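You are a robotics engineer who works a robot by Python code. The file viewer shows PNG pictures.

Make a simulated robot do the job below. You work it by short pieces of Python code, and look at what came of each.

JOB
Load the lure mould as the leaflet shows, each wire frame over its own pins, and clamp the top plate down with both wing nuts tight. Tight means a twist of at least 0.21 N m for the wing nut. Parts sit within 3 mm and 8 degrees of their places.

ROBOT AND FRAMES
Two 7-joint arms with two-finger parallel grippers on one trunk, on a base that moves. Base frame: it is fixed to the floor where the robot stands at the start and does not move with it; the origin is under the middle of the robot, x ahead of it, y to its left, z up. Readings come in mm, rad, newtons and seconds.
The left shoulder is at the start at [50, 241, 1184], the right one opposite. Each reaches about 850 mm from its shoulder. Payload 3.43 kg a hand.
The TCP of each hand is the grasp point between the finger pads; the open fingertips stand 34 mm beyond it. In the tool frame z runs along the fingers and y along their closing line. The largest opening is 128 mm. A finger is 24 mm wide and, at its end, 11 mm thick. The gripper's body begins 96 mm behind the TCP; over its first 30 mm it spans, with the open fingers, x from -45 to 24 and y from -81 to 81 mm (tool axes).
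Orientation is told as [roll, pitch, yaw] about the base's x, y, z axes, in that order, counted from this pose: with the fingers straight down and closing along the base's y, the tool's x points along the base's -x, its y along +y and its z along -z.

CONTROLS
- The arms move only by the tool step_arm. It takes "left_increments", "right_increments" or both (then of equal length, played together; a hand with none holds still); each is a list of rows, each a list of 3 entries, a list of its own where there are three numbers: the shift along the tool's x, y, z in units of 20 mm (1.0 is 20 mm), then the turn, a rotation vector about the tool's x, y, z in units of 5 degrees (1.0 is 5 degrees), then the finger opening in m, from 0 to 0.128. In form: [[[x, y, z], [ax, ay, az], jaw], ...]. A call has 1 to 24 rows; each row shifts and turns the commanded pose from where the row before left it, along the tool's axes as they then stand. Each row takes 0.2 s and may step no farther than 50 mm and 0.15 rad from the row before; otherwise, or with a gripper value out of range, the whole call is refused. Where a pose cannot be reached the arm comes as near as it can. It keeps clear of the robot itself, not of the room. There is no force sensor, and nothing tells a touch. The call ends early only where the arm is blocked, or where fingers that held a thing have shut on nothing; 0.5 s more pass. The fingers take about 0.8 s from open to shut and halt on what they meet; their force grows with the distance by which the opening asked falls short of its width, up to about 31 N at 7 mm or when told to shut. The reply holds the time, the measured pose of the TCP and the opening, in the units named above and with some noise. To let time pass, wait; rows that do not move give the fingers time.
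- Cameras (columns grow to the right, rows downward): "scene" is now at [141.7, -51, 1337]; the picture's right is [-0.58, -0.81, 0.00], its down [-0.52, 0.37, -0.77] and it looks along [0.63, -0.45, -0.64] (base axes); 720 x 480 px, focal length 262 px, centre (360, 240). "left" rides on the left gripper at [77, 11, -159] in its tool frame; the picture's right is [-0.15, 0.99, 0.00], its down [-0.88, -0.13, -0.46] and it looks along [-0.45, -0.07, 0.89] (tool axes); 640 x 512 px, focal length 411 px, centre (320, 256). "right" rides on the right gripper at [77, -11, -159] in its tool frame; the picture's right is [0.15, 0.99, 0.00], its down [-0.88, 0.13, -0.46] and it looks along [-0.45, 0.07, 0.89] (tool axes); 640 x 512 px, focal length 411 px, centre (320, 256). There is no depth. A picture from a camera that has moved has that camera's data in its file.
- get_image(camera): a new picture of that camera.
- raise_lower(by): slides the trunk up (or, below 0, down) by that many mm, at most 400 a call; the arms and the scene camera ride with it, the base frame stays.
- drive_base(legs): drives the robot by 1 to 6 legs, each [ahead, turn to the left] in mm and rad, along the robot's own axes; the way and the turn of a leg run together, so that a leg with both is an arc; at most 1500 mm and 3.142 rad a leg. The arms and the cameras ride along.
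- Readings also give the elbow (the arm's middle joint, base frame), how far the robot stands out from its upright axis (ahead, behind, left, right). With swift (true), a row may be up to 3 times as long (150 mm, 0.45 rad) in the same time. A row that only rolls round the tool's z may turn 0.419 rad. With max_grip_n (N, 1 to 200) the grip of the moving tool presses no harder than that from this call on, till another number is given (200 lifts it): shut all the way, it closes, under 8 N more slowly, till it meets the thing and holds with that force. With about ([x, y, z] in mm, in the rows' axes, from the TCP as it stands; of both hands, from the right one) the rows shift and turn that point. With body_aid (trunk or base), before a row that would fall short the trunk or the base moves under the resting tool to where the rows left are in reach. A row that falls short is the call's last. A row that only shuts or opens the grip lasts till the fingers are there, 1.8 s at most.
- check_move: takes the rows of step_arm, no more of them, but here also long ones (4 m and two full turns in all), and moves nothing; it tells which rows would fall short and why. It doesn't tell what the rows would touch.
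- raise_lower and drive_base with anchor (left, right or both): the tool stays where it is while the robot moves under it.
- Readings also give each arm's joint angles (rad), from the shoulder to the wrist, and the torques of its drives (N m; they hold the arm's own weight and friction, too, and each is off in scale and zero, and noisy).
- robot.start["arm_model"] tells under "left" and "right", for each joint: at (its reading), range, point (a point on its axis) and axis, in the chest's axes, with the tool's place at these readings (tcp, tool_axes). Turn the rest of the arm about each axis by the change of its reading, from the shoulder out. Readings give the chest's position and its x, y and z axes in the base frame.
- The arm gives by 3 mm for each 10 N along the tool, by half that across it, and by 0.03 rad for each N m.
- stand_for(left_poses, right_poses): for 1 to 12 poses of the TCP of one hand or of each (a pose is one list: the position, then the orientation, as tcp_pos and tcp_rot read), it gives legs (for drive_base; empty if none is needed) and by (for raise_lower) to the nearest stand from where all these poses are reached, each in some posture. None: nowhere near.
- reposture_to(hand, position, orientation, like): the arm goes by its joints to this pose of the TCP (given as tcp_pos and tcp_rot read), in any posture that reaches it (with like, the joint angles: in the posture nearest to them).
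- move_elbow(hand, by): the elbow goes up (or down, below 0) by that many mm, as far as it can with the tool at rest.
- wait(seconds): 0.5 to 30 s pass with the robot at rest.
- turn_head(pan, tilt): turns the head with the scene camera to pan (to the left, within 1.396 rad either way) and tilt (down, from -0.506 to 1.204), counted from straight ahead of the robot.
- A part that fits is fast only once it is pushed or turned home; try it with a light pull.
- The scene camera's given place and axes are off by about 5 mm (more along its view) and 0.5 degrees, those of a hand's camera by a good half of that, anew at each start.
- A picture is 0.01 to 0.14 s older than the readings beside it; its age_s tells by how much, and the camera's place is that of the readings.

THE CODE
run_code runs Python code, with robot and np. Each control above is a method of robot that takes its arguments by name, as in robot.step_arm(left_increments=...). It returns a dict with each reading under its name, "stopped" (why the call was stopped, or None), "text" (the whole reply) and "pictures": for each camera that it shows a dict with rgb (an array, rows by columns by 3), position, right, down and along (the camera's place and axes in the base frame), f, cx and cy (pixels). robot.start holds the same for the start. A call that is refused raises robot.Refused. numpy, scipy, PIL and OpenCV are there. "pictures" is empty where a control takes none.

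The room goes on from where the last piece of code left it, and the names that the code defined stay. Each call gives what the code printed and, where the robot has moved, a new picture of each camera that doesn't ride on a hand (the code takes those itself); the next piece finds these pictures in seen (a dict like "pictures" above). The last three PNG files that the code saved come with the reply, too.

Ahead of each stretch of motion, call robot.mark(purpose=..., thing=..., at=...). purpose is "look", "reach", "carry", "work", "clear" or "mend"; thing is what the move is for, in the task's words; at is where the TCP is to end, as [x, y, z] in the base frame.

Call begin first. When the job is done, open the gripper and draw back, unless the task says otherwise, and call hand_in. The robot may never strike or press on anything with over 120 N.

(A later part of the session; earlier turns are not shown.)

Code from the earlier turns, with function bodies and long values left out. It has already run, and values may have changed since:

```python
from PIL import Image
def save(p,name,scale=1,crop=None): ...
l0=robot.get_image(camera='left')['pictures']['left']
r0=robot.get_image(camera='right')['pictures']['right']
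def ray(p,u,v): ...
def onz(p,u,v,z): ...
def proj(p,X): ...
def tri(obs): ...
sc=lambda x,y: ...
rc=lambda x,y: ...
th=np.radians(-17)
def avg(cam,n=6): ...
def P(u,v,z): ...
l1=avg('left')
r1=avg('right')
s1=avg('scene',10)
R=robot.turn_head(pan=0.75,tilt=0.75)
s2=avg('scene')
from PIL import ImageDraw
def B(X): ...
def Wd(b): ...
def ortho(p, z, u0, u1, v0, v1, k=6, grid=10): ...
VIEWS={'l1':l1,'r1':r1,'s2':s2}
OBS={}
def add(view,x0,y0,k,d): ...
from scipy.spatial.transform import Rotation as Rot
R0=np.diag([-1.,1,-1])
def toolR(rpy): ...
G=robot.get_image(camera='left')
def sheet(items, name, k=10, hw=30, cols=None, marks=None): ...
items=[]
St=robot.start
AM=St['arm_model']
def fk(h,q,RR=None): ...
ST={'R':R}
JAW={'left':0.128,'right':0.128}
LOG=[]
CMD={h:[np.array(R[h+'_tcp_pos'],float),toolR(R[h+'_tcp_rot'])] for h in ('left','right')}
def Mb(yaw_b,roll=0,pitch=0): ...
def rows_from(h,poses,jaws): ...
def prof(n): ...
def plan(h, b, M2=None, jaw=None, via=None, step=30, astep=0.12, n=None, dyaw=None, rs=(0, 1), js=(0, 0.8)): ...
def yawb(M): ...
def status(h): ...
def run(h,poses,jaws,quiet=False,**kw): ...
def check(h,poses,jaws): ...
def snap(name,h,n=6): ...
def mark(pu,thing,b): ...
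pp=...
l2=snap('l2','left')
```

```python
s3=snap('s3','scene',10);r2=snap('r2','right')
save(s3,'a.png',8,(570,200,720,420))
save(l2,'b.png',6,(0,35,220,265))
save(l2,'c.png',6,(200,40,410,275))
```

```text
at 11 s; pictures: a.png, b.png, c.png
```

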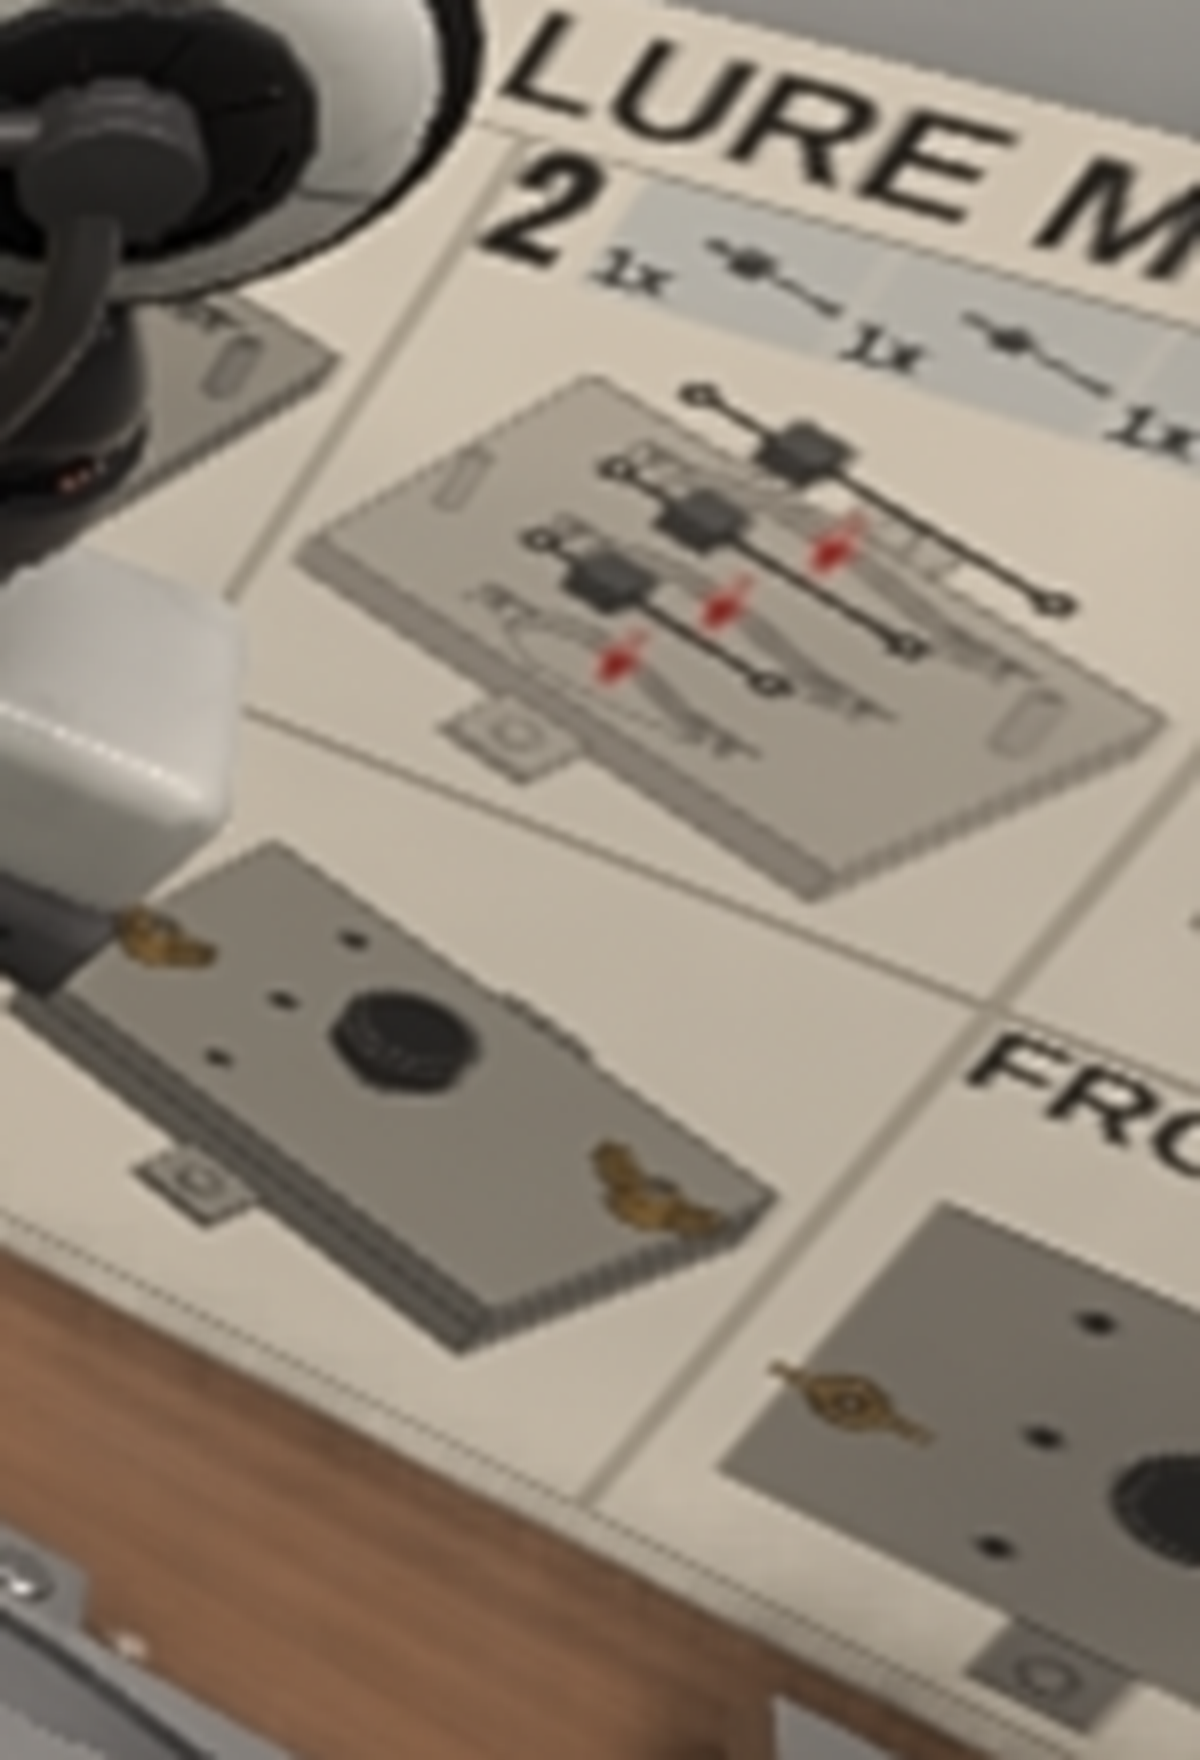

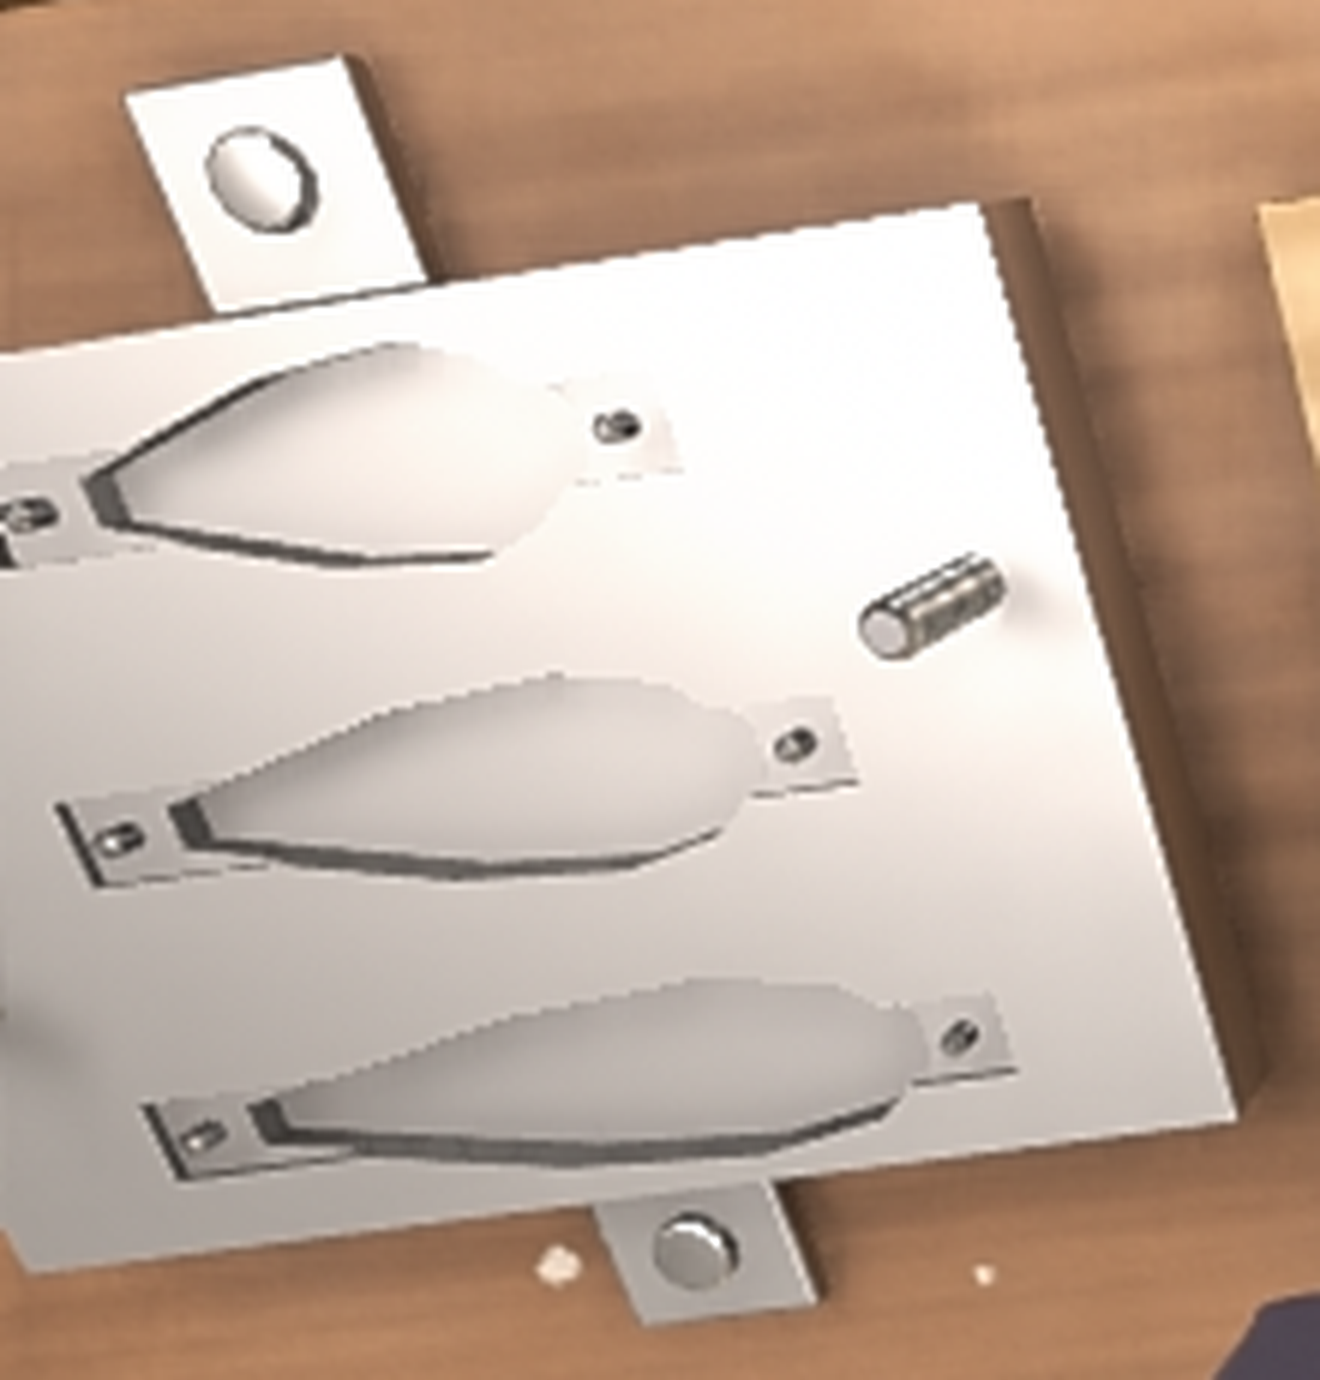

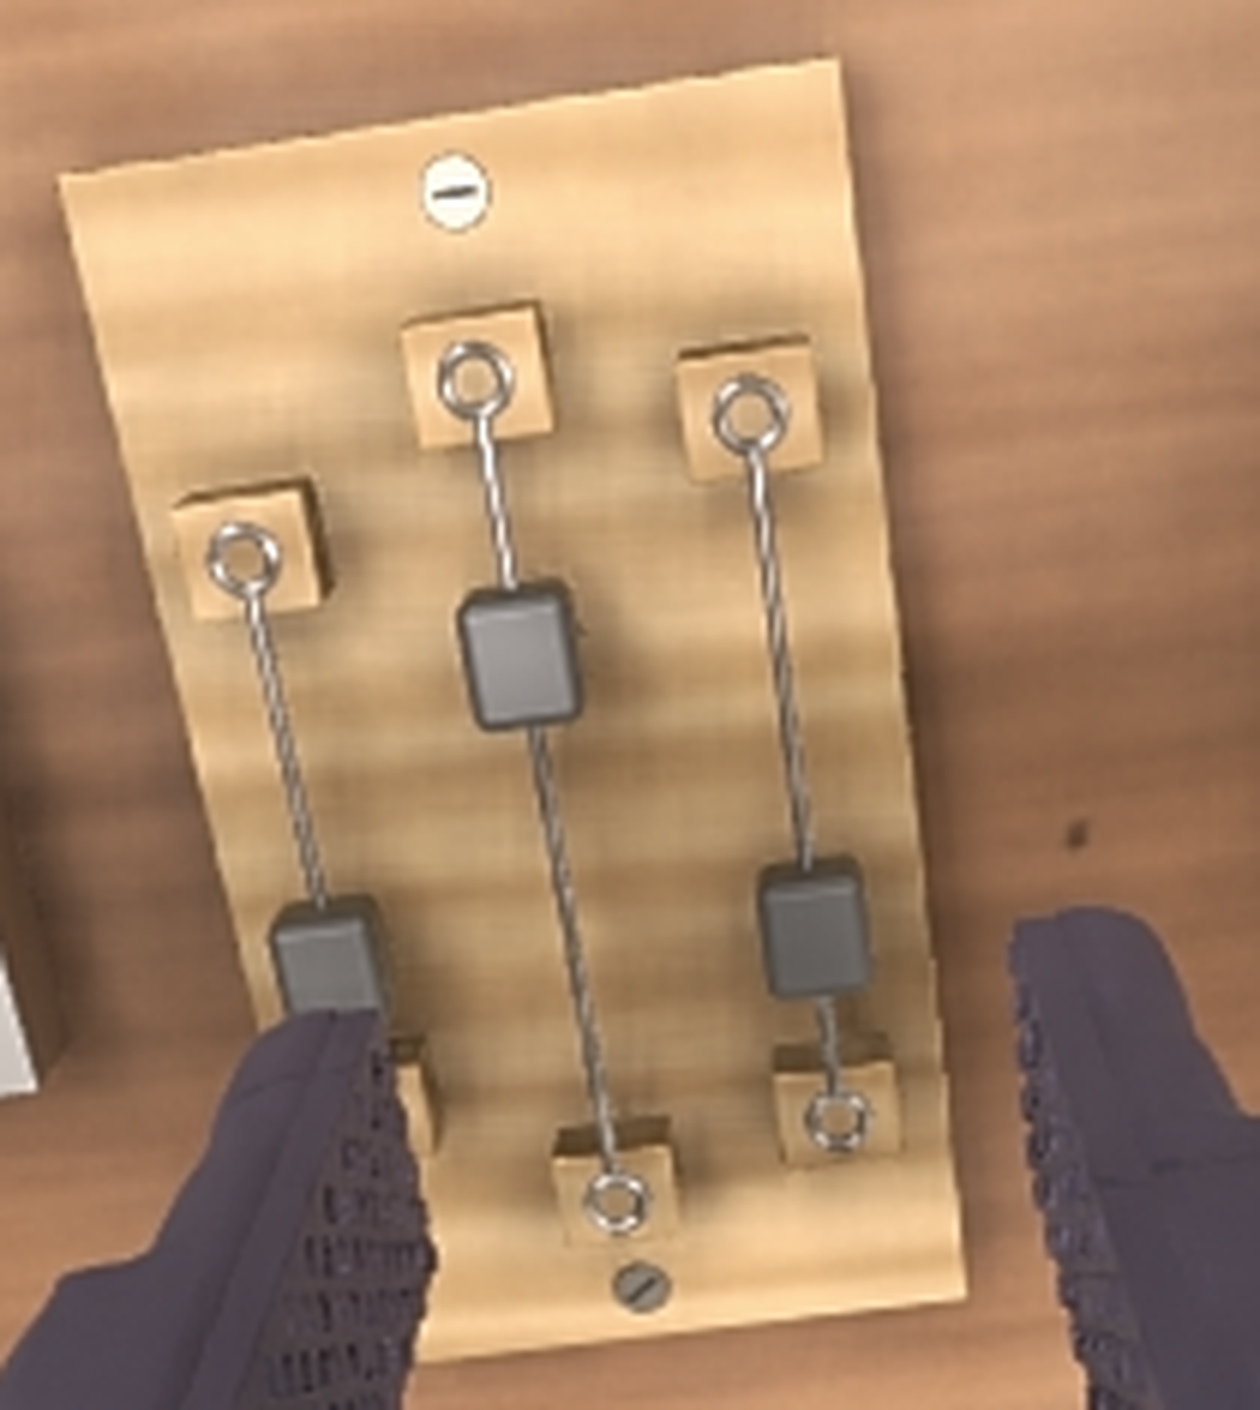

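```python
from scipy.optimize import least_squares
add('l2',0,35,6,dict(mNL=(978,203),mFL=(1239,1118),mFR=(30,1273),pSn=(617,427),pSt=(29,514),pMn=(795,745),pMt=(119,839),pLn=(960,1037),pLt=(205,1135),stL=(884,634),tabNL=(340,55),tabNR=(122,95),crumb=(985,1273),mNLb=(1031,198)))
add('l2',200,40,6,dict(bNR=(59,176),bNL=(839,57),bFL=(967,1297),scN=(455,191),scF=(641,1287),eSt=(243,559),eLn=(475,379),eLt=(616,1202),eMt=(750,413),eMn=(837,1120),wL=(521,662),wM=(817,935),spot=(1077,835)))
FOBS=[] # (view, sign, which, u, v)
def addf(view,x0,y0,k,L):
    for s,w,x,y in L: FOBS.append((view,s,w,x0+x/k,y0+y/k))
addf('l1',141,186,6,[(-1,1,268,198),(-1,-1,345,441)]);addf('l1',282,151,6,[(1,1,1015,187),(1,-1,1016,457)])
addf('r1',137,36,6,[(-1,1,300,866),(-1,-1,300,1140)]);addf('r1',277,70,6,[(1,1,1050,890),(1,-1,974,1134)])
addf('l2',200,40,6,[(-1,1,381,1009),(1,1,1014,921)])
def orth(A):
    u,_,v=np.linalg.svd(A);return u@v
def camR(p): return orth(np.array([p['right'],p['down'],p['along']]).T)
NOM={'left':(np.array([77,11.4,-159.2]),orth(np.array([[-0.147,0.989,0],[-0.88,-0.131,-0.456],[-0.451,-0.067,0.89]]).T)),
     'right':(np.array([77,-11.4,-159.2]),orth(np.array([[0.147,0.989,0],[-0.88,0.131,-0.456],[-0.451,0.067,0.89]]).T))}
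FLAT=[['mNL','mFL','mFR','mNR'],['pSn','pSt','pMn','pMt','pLn','pLt'],['stL','stR'],['bNR','bNL','bFL','bFR'],['scN','scF'],['eSt','eSn','eLn','eLt','eMt','eMn'],['wS','wL','wM'],['tabNL','tabNR'],['spot','mNLb','mNRb']]
RECT=[['mNL','mFL','mFR','mNR'],['bNL','bFL','bFR','bNR']]
PT={};CAL={};MNT={};SIG={}
def rv(v): return Rot.from_rotvec(v).as_matrix()
def mkcam(p,pos,Rc):
    q=dict(p);q['position']=pos;q['right'],q['down'],q['along']=Rc.T;return q
def BA(verbose=True,show=None):
    names=[n for n,o in OBS.items() if len(o)>1 or any(n in g for g in FLAT)]
    vs=[v for v in VIEWS if any(v in OBS[n] for n in names) or any(f[0]==v for f in FOBS)]
    X0=[]
    for n in names:
        if n in PT: X0.append(PT[n])
        else:
            k,uv=list(OBS[n].items())[-1];X0.append(onz(CAL.get(k,VIEWS[k]),*uv,842))
    x0=np.r_[np.zeros(18),np.zeros(6*len(vs)),[12,0.6,32,0],np.ravel(X0)]
    def unpack(x):
        mn={c:x[6*i:6*i+6] for i,c in enumerate(['left','right','scene'])};cams={};pri=[]
        for i,v in enumerate(vs):
            p=VIEWS[v];d=x[18+6*i:24+6*i];c=p['cam'];m=mn[c]
            if c=='scene':
                Rc=rv(d[3:]*1e-3)@camR(p);pos=p['position']+d[:3];pri+=[d[:3]/1.,d[3:]/1.]
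                cams[v]=mkcam(p,pos+Rc@m[:3],Rc@rv(m[3:]*1e-3))
            else:
                M=rv(d[3:]*1e-3)@p['M'];T=p['T']+d[:3];Rc=M@NOM[c][1];pos=T+M@NOM[c][0]
                pri+=[d[:3]/.55,d[3:]/1.,(pos-p['position'])/1.,Rot.from_matrix(Rc@camR(p).T).as_rotvec()/1e-3]
                cams[v]=mkcam(p,pos+Rc@m[:3],Rc@rv(m[3:]*1e-3));cams[v]['T']=T;cams[v]['M']=M
        k=18+6*len(vs)
        return mn,cams,pri,x[k:k+4],dict(zip(names,x[k+4:].reshape(-1,3)))
    def res(x):
        mn,cams,r,fg,pt=unpack(x)
        for c in mn: r.append(mn[c]/np.array([2,2,3,4,4,4])/(2 if c=='scene' else 1))
        r.append((fg-[12,.6,33,0])/[.5,1,2,.5])
        for v in vs:
            ns=[n for n in names if v in OBS[n]]
            if ns: r.append(((proj(cams[v],[pt[n] for n in ns])-[OBS[n][v] for n in ns])/np.array([SIG.get(n,.3) for n in ns])[:,None]).ravel())
        for v,s,w,u_,v_ in FOBS:
            c=cams[v];r.append((proj(c,c['T']+c['M']@np.array([w*fg[0]+fg[3],s*(c['jaw']/2+fg[1]),fg[2]]))-[u_,v_])/.4)
        for g in FLAT:
            z=np.array([pt[n][2] for n in g if n in pt]);r.append((z-z.mean())/.1)
        for g in RECT:
            a,b,c,d=[pt[n] for n in g];r.append((a+c-b-d)[:2]/.1);r.append([(np.linalg.norm(a-c)-np.linalg.norm(b-d))/.1])
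        return np.concatenate(r)
    s=least_squares(res,x0,loss='soft_l1',f_scale=2.)
    mn,cams,_,fg,pt=unpack(s.x);PT.update(pt);CAL.update(cams)
    for c in NOM: MNT[c]=(NOM[c][0]+NOM[c][1]@mn[c][:3],NOM[c][1]@rv(mn[c][3:]*1e-3))
    MNT['scene']=mn['scene'];MNT['fg']=fg
    sd=np.sqrt(np.diag(np.linalg.pinv(s.jac.T@s.jac)))
    print('cost',2*s.cost,len(s.fun)-len(s.x));print(mn,'fg',fg,'sd',sd[:12],sd[18+6*len(vs):22+6*len(vs)])
    for v in vs[-4:]:
        if 'T' in cams[v]: print(v,B(cams[v]['T']).round(2),yawb(cams[v]['M']).round(2))
    for n in names:
        rs={v:(proj(cams[v],pt[n])-uv).round(1) for v,uv in OBS[n].items()}
        bad={v:e for v,e in rs.items() if np.abs(e).max()>.8}
        if verbose or bad or (show and n in show): print(n,B(pt[n]).round(2),bad or '')
BA()
save(r2,'a.png',5,(440,150,640,380))
```

```text
cost 137.5998753114285 189
{'left': array([ 0.756, -1.178,  1.374, -0.655, -0.774, -5.337]), 'right': array([-0.47 , -0.475,  1.098,  0.326,  4.068,  1.131]), 'scene': array([ -1.885,  -1.688,   6.333,   4.145, -10.432,   3.718])} fg [11.562  0.715 30.99  -0.017] sd [0.417 0.852 1.429 2.169 1.871 1.155 0.396 0.843 1.413 1.998 1.646 1.253] [0.085 0.23  1.519 0.477]
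l1 [ 550.65 -290.64 1079.21] [-0.11  0.05 -6.62]
r1 [ 521.2  -668.49 1167.23] [-0.11 -0.03 -6.72]
l2 [ 691.35 -231.97  945.69] [-0.21 -0.15 -0.06]
mNL [ 613.22 -314.43  836.91] 
mFL [ 711.45 -315.09  836.91] 
mFR [ 710.46 -465.63  836.89] 
pSn [ 628.14 -358.02  836.82] 
pSt [ 627.55 -422.12  836.82] 
pMn [ 662.11 -351.22  836.84] 
pMt [ 661.62 -429.22  836.85] 
pLn [ 697.18 -344.39  836.81] 
pLt [ 696.46 -436.28  836.83] 
stL [ 647.93 -326.16  862.05] {'l2': array([ 0.2, -1. ])}
stR [ 676.02 -453.39  862.04] 
tabNL [ 591.02 -377.79  825.51] 
tabNR [ 591.11 -401.29  825.48] 
crumb [ 733.06 -358.51  821.67] 
mNLb [ 613.47 -314.3   822.34] 
bNR [ 617.66 -289.37  828.91] 
bNL [ 618.34 -209.49  828.92] 
bFL [ 758.   -210.68  828.92] 
bFR [ 757.32 -290.57  828.9 ] 
scN [ 624.72 -249.68  829.11] 
scF [ 750.91 -250.79  829.11] 
eSt [ 655.52 -276.96  840.03] 
eSn [ 719.8  -277.51  840.02] 
eLn [ 641.65 -249.78  840.03] 
eLt [ 733.7  -250.59  840.02] 
eMt [ 648.76 -222.9   840.02] 
eMn [ 727.11 -223.52  840.02] 
wS [ 701.38 -277.09  844.28] 
wL [ 669.22 -249.87  844.28] 
wM [ 703.18 -223.16  844.28] 
spot [ 702.79 -191.76  822.33] 
mNR [ 612.24 -464.99  836.91] 
mNRb [ 612.47 -464.75  822.34]
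at 11 s; pictures: a.png
```

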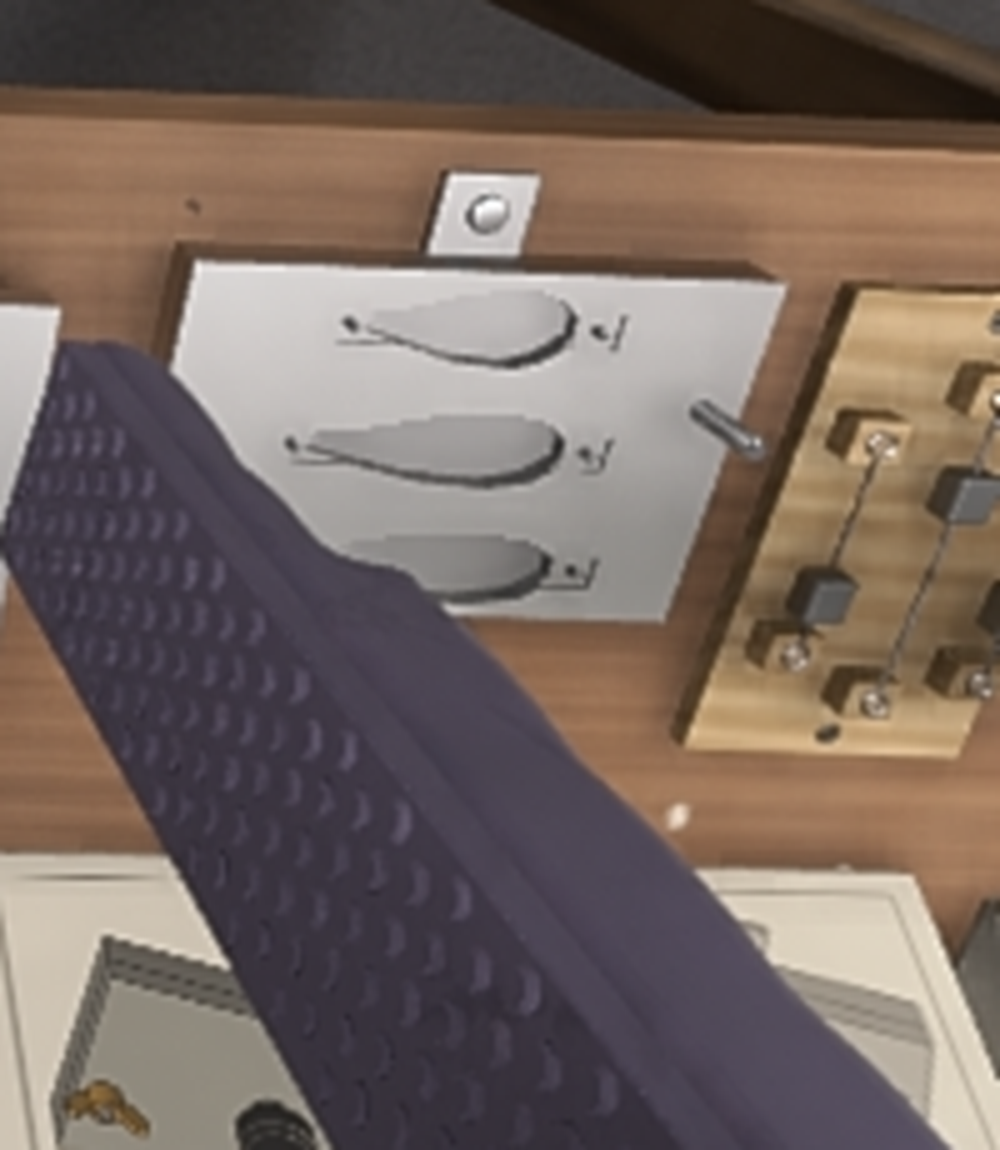

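```python
def calib(p):
    c=p['cam']
    if c=='scene':
        m=MNT['scene'];Rc=camR(p);return mkcam(p,p['position']+Rc@m[:3],Rc@rv(m[3:]*1e-3))
    Mc=camR(p)@NOM[c][1].T;M=orth(Mc+p['M']);Tc=p['position']-M@NOM[c][0];T=.75*p['T']+.25*Tc
    q=mkcam(p,T+M@MNT[c][0],M@MNT[c][1]);q['T']=T;q['M']=M;return q
items=[]
for sp,hv,sg in [(s1,'l1',-1),(s1,'l1',1),(s2,'l1',1),(s1,'r1',1),(s1,'r1',-1),(s3,'l2',1)]:
    c=calib(sp);h=CAL[hv]
    ms=[proj(c,h['T']+h['M']@np.array([x,sg*(h['jaw']/2+.7+y),31])) for x in (-11.5,11.5) for y in (0,10)]
    q=dict(sp);q['rgb']=(255*(sp['rgb']/255.)**.6).astype(np.uint8)
    items.append((q,np.mean(ms,0)+[0,-8],ms))
sheet(items,'a.png',k=10,hw=24,cols=3)
q=dict(l2);q['rgb']=(255*(l2['rgb']/255.)**.6).astype(np.uint8)
sheet([(q,(255,230)),(q,(385,215))],'b.png',k=9,hw=40)
```

```text
0 x0,y0 (whole sheet) 283 321 k 10
1 x0,y0 (whole sheet) 94 409 k 10
2 x0,y0 (whole sheet) 361 329 k 10
3 x0,y0 (whole sheet) 429 133 k 10
4 x0,y0 (whole sheet) 439 105 k 10
5 x0,y0 (whole sheet) 351 244 k 10
0 x0,y0 (whole sheet) 215 190 k 9
1 x0,y0 (whole sheet) 265 175 k 9
at 11 s; pictures: a.png, b.png
```

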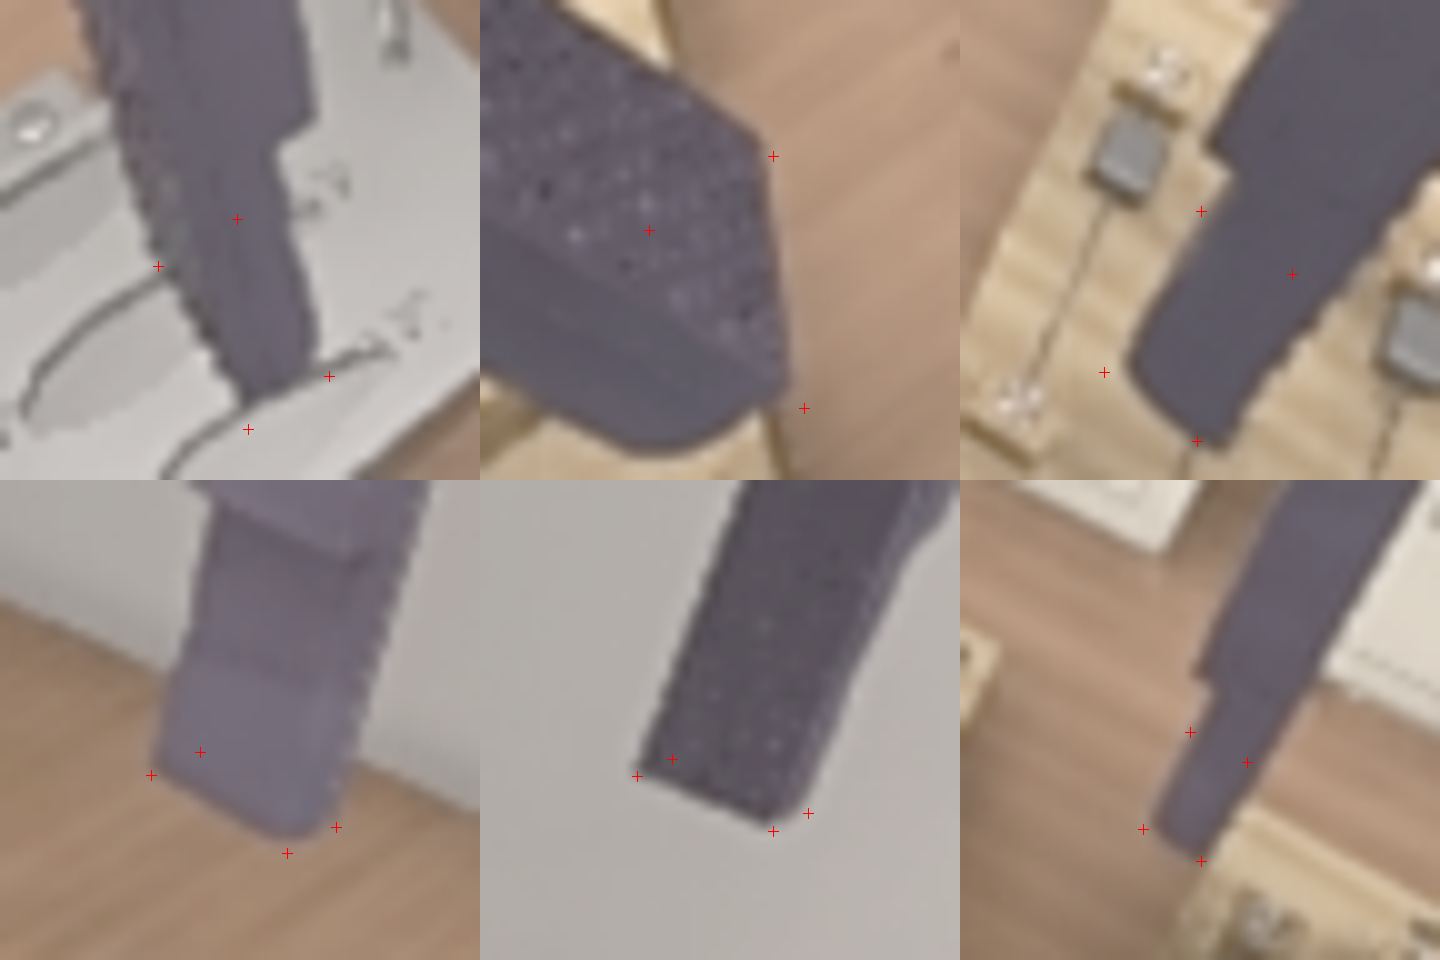

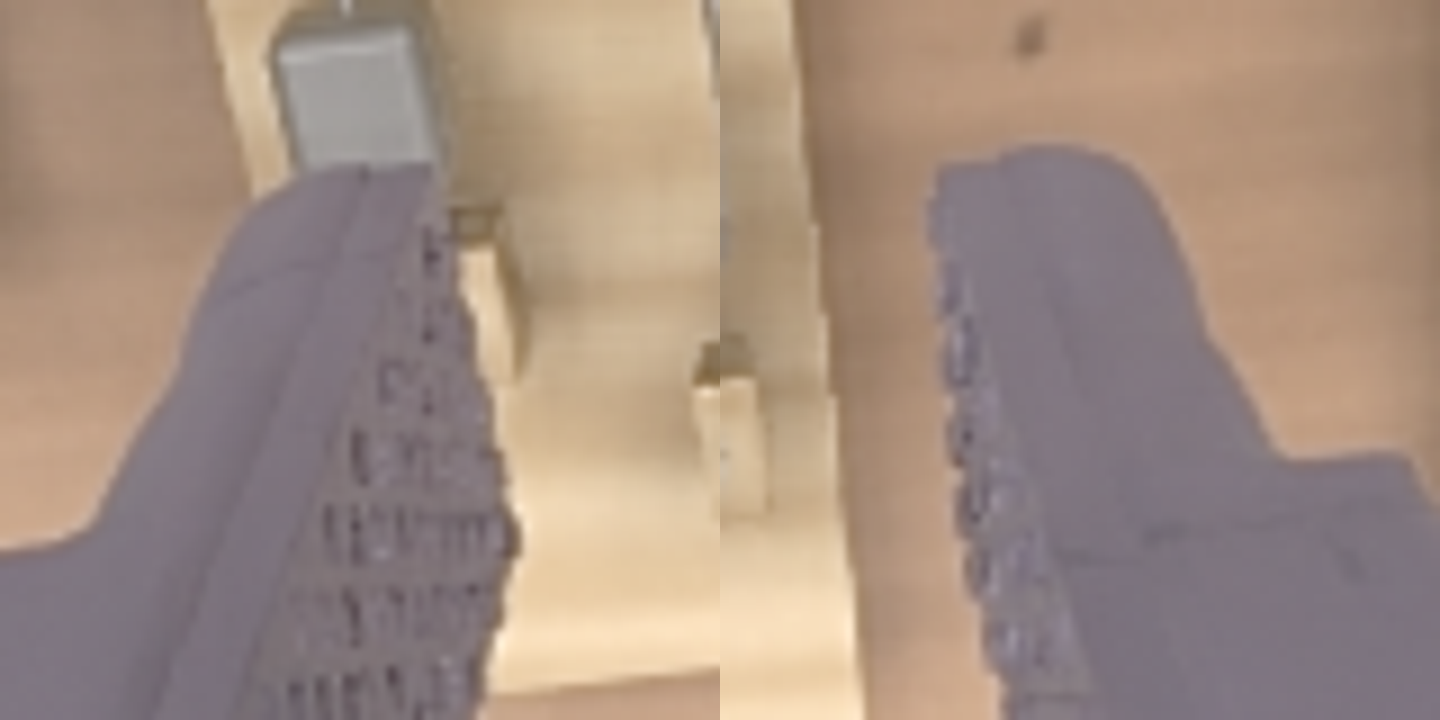

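```python
mark('reach','medium wire frame',[703.3,-223.3,871])
run('left',*plan('left',[703.8,-223.3,881],Mb(-0.4,0.2,0.1),0.022,via=[[703,-224,915]],step=20))
l3=snap('l3','left');r3=snap('r3','right')
def overlay(p,name,k,crop,names=None,extra=None):
    c=p if 'calibd' in p else calib(p)
    im=Image.fromarray(p['rgb']).crop(crop);im=im.resize((im.width*k,im.height*k),Image.BICUBIC);d=ImageDraw.Draw(im)
    L=[(n,PT[n]) for n in (names if names is not None else PT)]+list((extra or {}).items())
    for n,X in L:
        x,y=(proj(c,X)-crop[:2])*k
        if 0<x<im.width and 0<y<im.height:
            d.line([x-3,y,x+3,y],fill=(255,0,0)); d.line([x,y-3,x,y+3],fill=(255,0,0)); print(n,round(x),round(y),end='; ')
    print();im.save(name)
overlay(l3,'a.png',6,(0,0,230,230))
overlay(l3,'b.png',6,(170,0,400,280))
```

```text
left t 12.5 meas [ 704.2 -222.4  881.3] [ 0.29  0.23 -0.59] cmd [ 703.8 -223.3  881. ] [ 0.2  0.1 -0.4] fk [ 703.9 -222.9  879.6] jaw 21.7 stop None
   q [1.557, 0.394, -1.763, 1.662, -1.599, 1.379, -1.763] tau [12.94, -0.5, 6.23, -0.54, 0.03, -0.02, -0.08] elbow [ 633.   59. 1174.] chest z 1182.4
mNL 484 314; pSn 30 623; pMn 308 1036; stL 346 885; mNLb 583 315; bNR 873 321; eSt 1136 824; wS 1278 1375; 
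bNL 888 147; scN 382 334; eSt 116 824; eSn 319 1542; eLn 409 583; eLt 642 1635; eMt 775 624; eMn 921 1532; wS 258 1375; wL 483 956; wM 883 1304; spot 1223 1163;
at 12 s; pictures: scene, a.png, b.png
```

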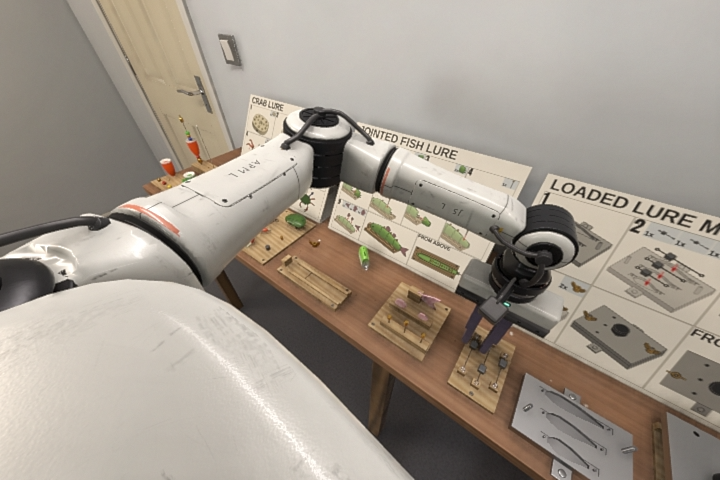

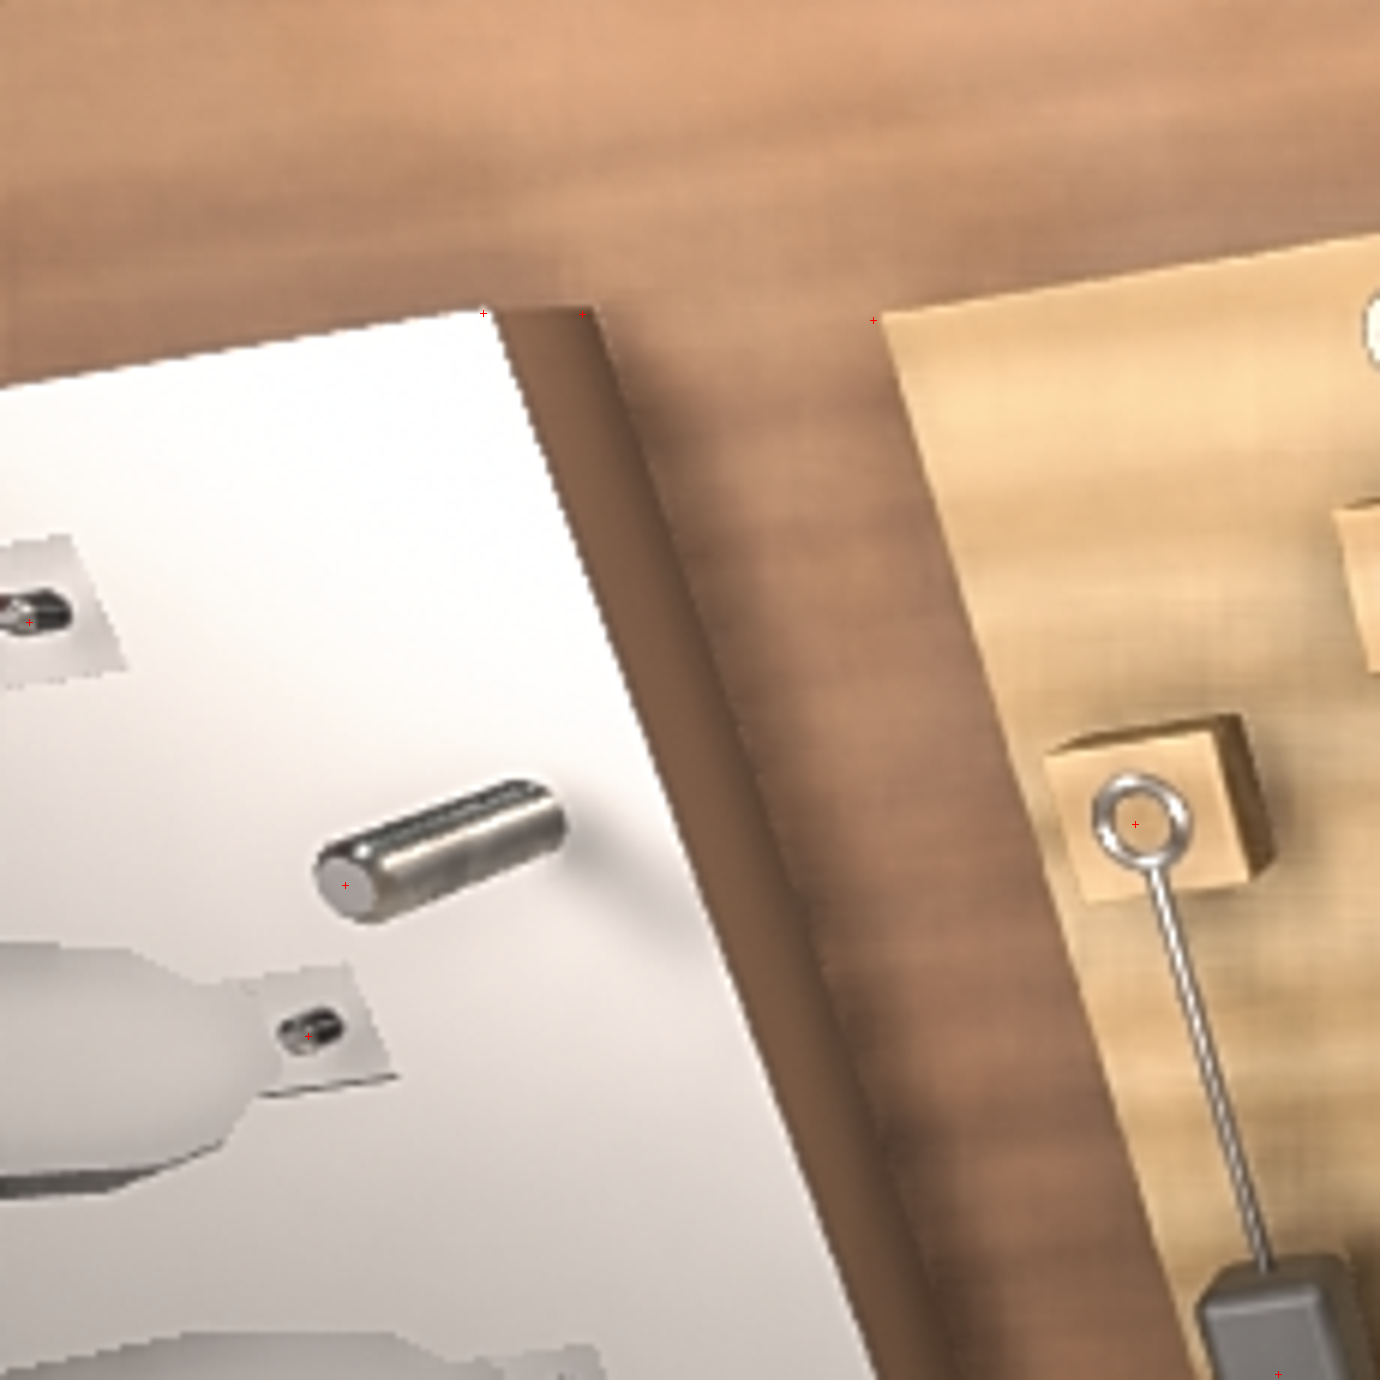

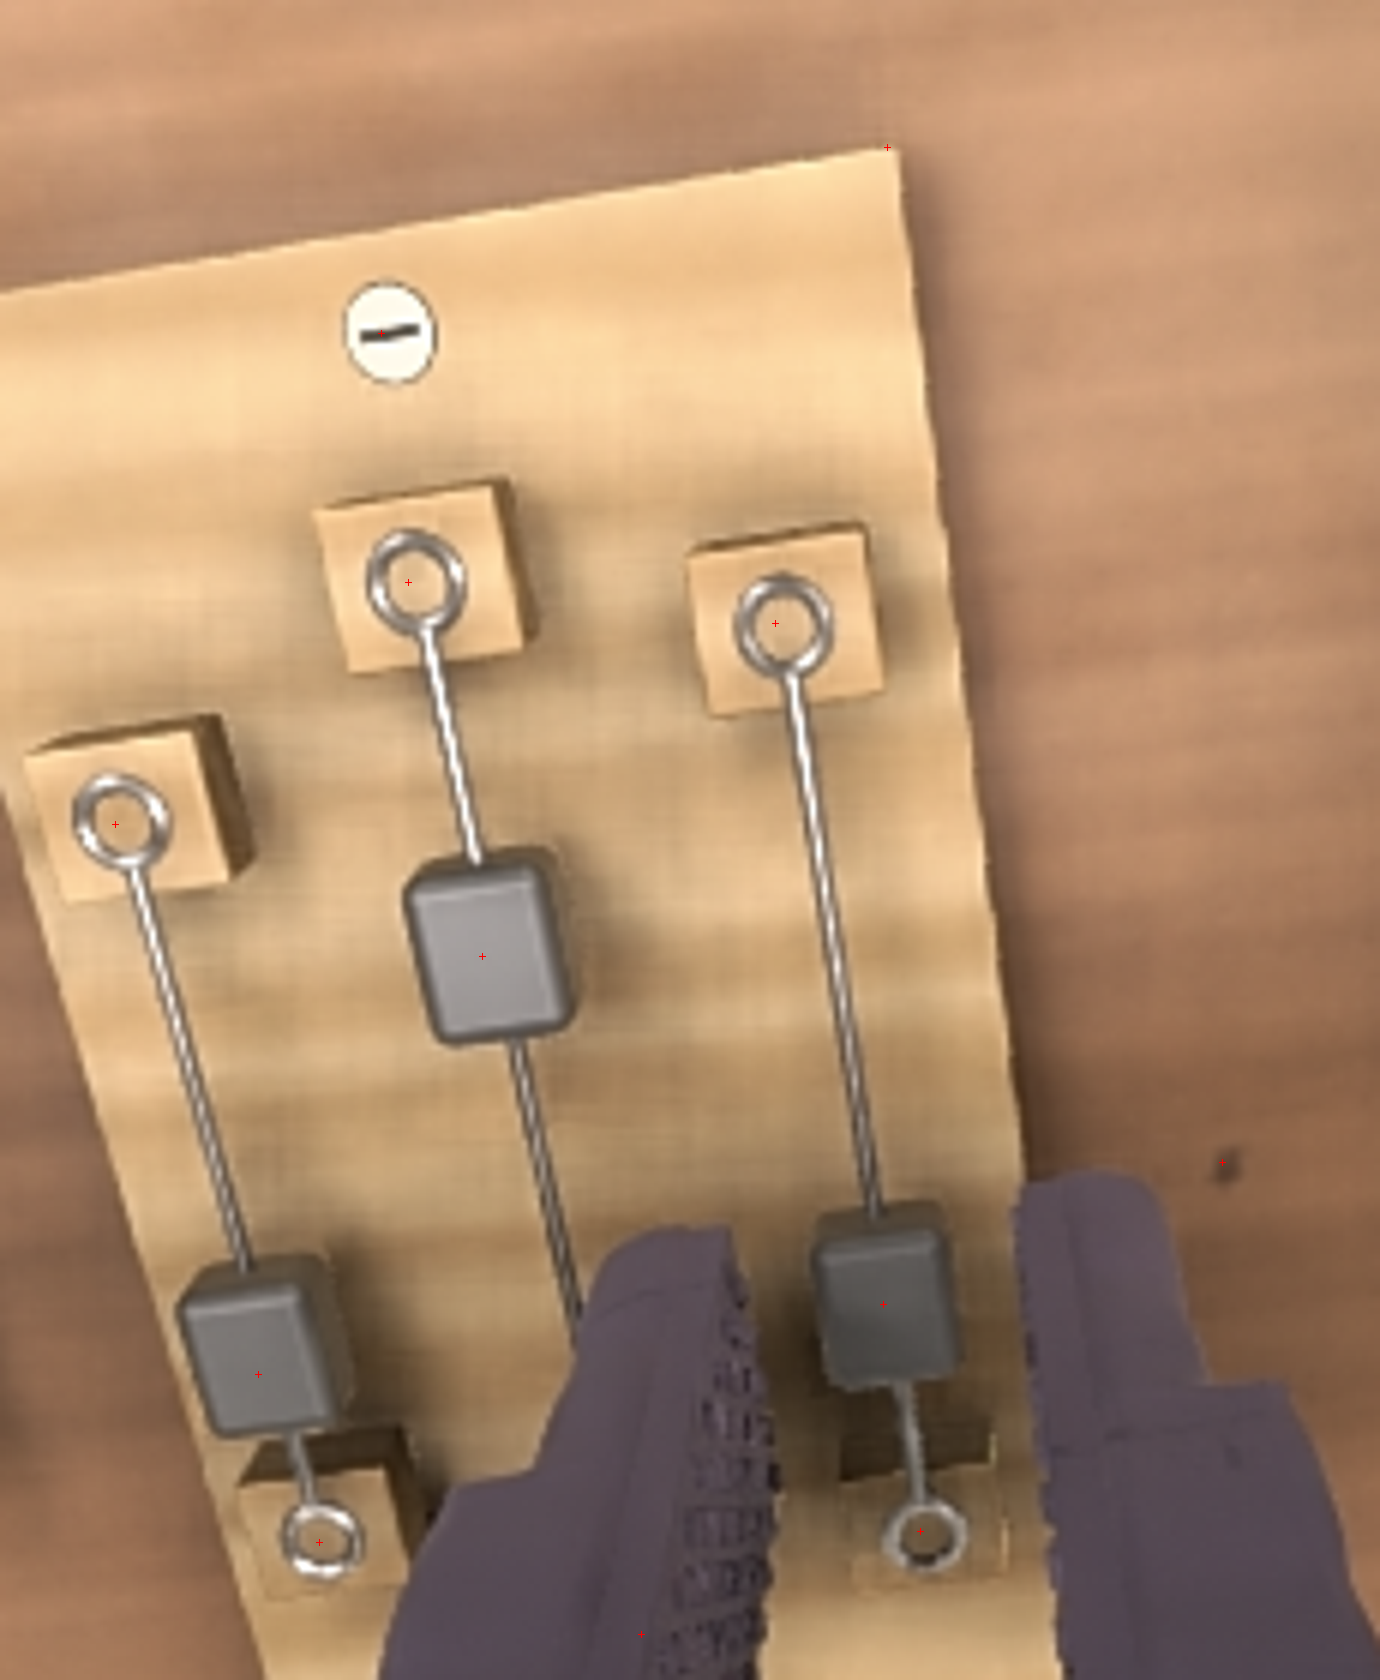

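```python
add('l3',0,0,6,dict(mNL=(493,308),mNLb=(594,307),pMn=(312,1030),pSn=(35,612),stL=(347,887),bNR=(881,315)))
add('l3',170,0,6,dict(bNL=(899,147),scN=(390,333),eSt=(122,822),eSn=(323,1541),eLn=(416,582),eMt=(783,626),eMn=(925,1535),wS=(254,1366),wL=(487,955),wM=(886,1308),spot=(1227,1167)))
addf('l3',170,0,6,[(-1,1,730,1227),(1,1,1018,1186)])
SIG.update(wS=.7,wL=.7,wM=.7,stL=.4,stR=.5)
BA()
```

```text
cost 147.95847871123175 233
{'left': array([ 0.606, -1.07 ,  1.174,  0.234, -0.01 , -5.544]), 'right': array([-0.533, -0.398,  0.903,  0.979,  4.339,  1.464]), 'scene': array([ -2.115,  -1.121,   5.783,   6.155, -10.155,   4.659])} fg [11.567  0.83  31.171 -0.016] sd [0.363 0.824 1.369 1.921 1.652 1.143 0.377 0.829 1.362 1.91  1.544 1.244] [0.077 0.14  1.466 0.476]
r1 [ 521.15 -668.43 1167.25] [-0.1  -0.03 -6.72]
l2 [ 691.39 -231.78  945.79] [-0.2  -0.15 -0.11]
l3 [ 703.95 -222.65  881.04] [ 0.24  0.21 -0.48]
mNL [ 613.   -314.12  836.87] 
mFL [ 711.3  -314.85  836.87] 
mFR [ 710.21 -465.41  836.85] 
pSn [ 627.76 -357.7   836.85] 
pSt [ 627.29 -421.86  836.85] 
pMn [ 661.83 -350.96  836.87] 
pMt [ 661.36 -428.97  836.87] 
pLn [ 696.99 -344.15  836.83] 
pLt [ 696.2  -436.02  836.86] 
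stL [ 647.95 -326.03  862.46] {'s2': array([ 1. , -0.9])}
stR [ 675.49 -452.95  862.46] 
tabNL [ 590.77 -377.51  825.58] 
tabNR [ 590.85 -401.01  825.54] 
crumb [ 732.88 -358.28  821.65] 
mNLb [ 613.16 -313.86  822.19] 
bNR [ 617.41 -289.05  829.02] 
bNL [ 618.18 -209.1   829.03] 
bFL [ 757.87 -210.42  829.03] 
bFR [ 757.1  -290.39  829.01] 
scN [ 624.59 -249.4   829.14] 
scF [ 750.78 -250.52  829.14] 
eSt [ 655.34 -276.69  840.12] 
eSn [ 719.61 -277.27  840.1 ] 
eLn [ 641.52 -249.53  840.12] 
eLt [ 733.55 -250.32  840.11] 
eMt [ 648.74 -222.64  840.1 ] 
eMn [ 727.11 -223.28  840.11] 
wS [ 700.37 -277.14  844.92] 
wL [ 668.92 -249.61  844.91] 
wM [ 702.99 -223.02  844.91] 
spot [ 702.92 -191.5   822.18] 
mNR [ 611.93 -464.71  836.86] 
mNRb [ 612.22 -464.44  822.18]
at 12 s; pictures: none, as the robot has not moved
```

```python
def rel(h,d,dy=0,**kw):
    return plan(h,B(CMD[h][0])+np.array(d,float),Rot.from_euler('z',np.radians(dy)).as_matrix()@CMD[h][1],dyaw=dy,**kw)
def grip(h,jaw,**kw): return run(h,[tuple(CMD[h])],[jaw],**kw)
run('left',*rel('left',[-.8,-.4,-9.9],step=6,jaw=.018))
grip('left',0.0,max_grip_n=14)
l4=snap('l4','left')
overlay(l4,'b.png',6,(170,0,400,280))
```

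```text
left t 13.3 meas [ 702.4 -222.6  871.1] [ 0.29  0.23 -0.7 ] cmd [ 703.  -223.7  871.1] [ 0.2  0.1 -0.4] fk [ 703.3 -221.9  869.3] jaw 17.7 stop None
   q [1.539, 0.393, -1.773, 1.656, -1.614, 1.365, -1.763] tau [13.1, 0.14, 6.75, 0.69, -0.07, -0.07, 0.05] elbow [ 631.   62. 1172.] chest z 1182.4
left t 14.5 meas [ 702.3 -222.5  871.2] [ 0.29  0.23 -0.7 ] cmd [ 703.  -223.7  871.1] [ 0.2  0.1 -0.4] fk [ 703.1 -222.   869.3] jaw 11.3 stop None
   q [1.539, 0.393, -1.773, 1.658, -1.616, 1.365, -1.763] tau [12.87, -0.26, 6.43, 0.32, -0.03, -0.06, -0.02] elbow [ 631.   62. 1172.] chest z 1182.4
bNL 891 161; scN 360 357; eSt 82 868; eSn 299 1609; eLn 388 618; eMt 772 661; eMn 924 1599; wS 226 1433; wL 464 1006; wM 883 1368; spot 1237 1215;
at 15 s; pictures: scene, b.png
```

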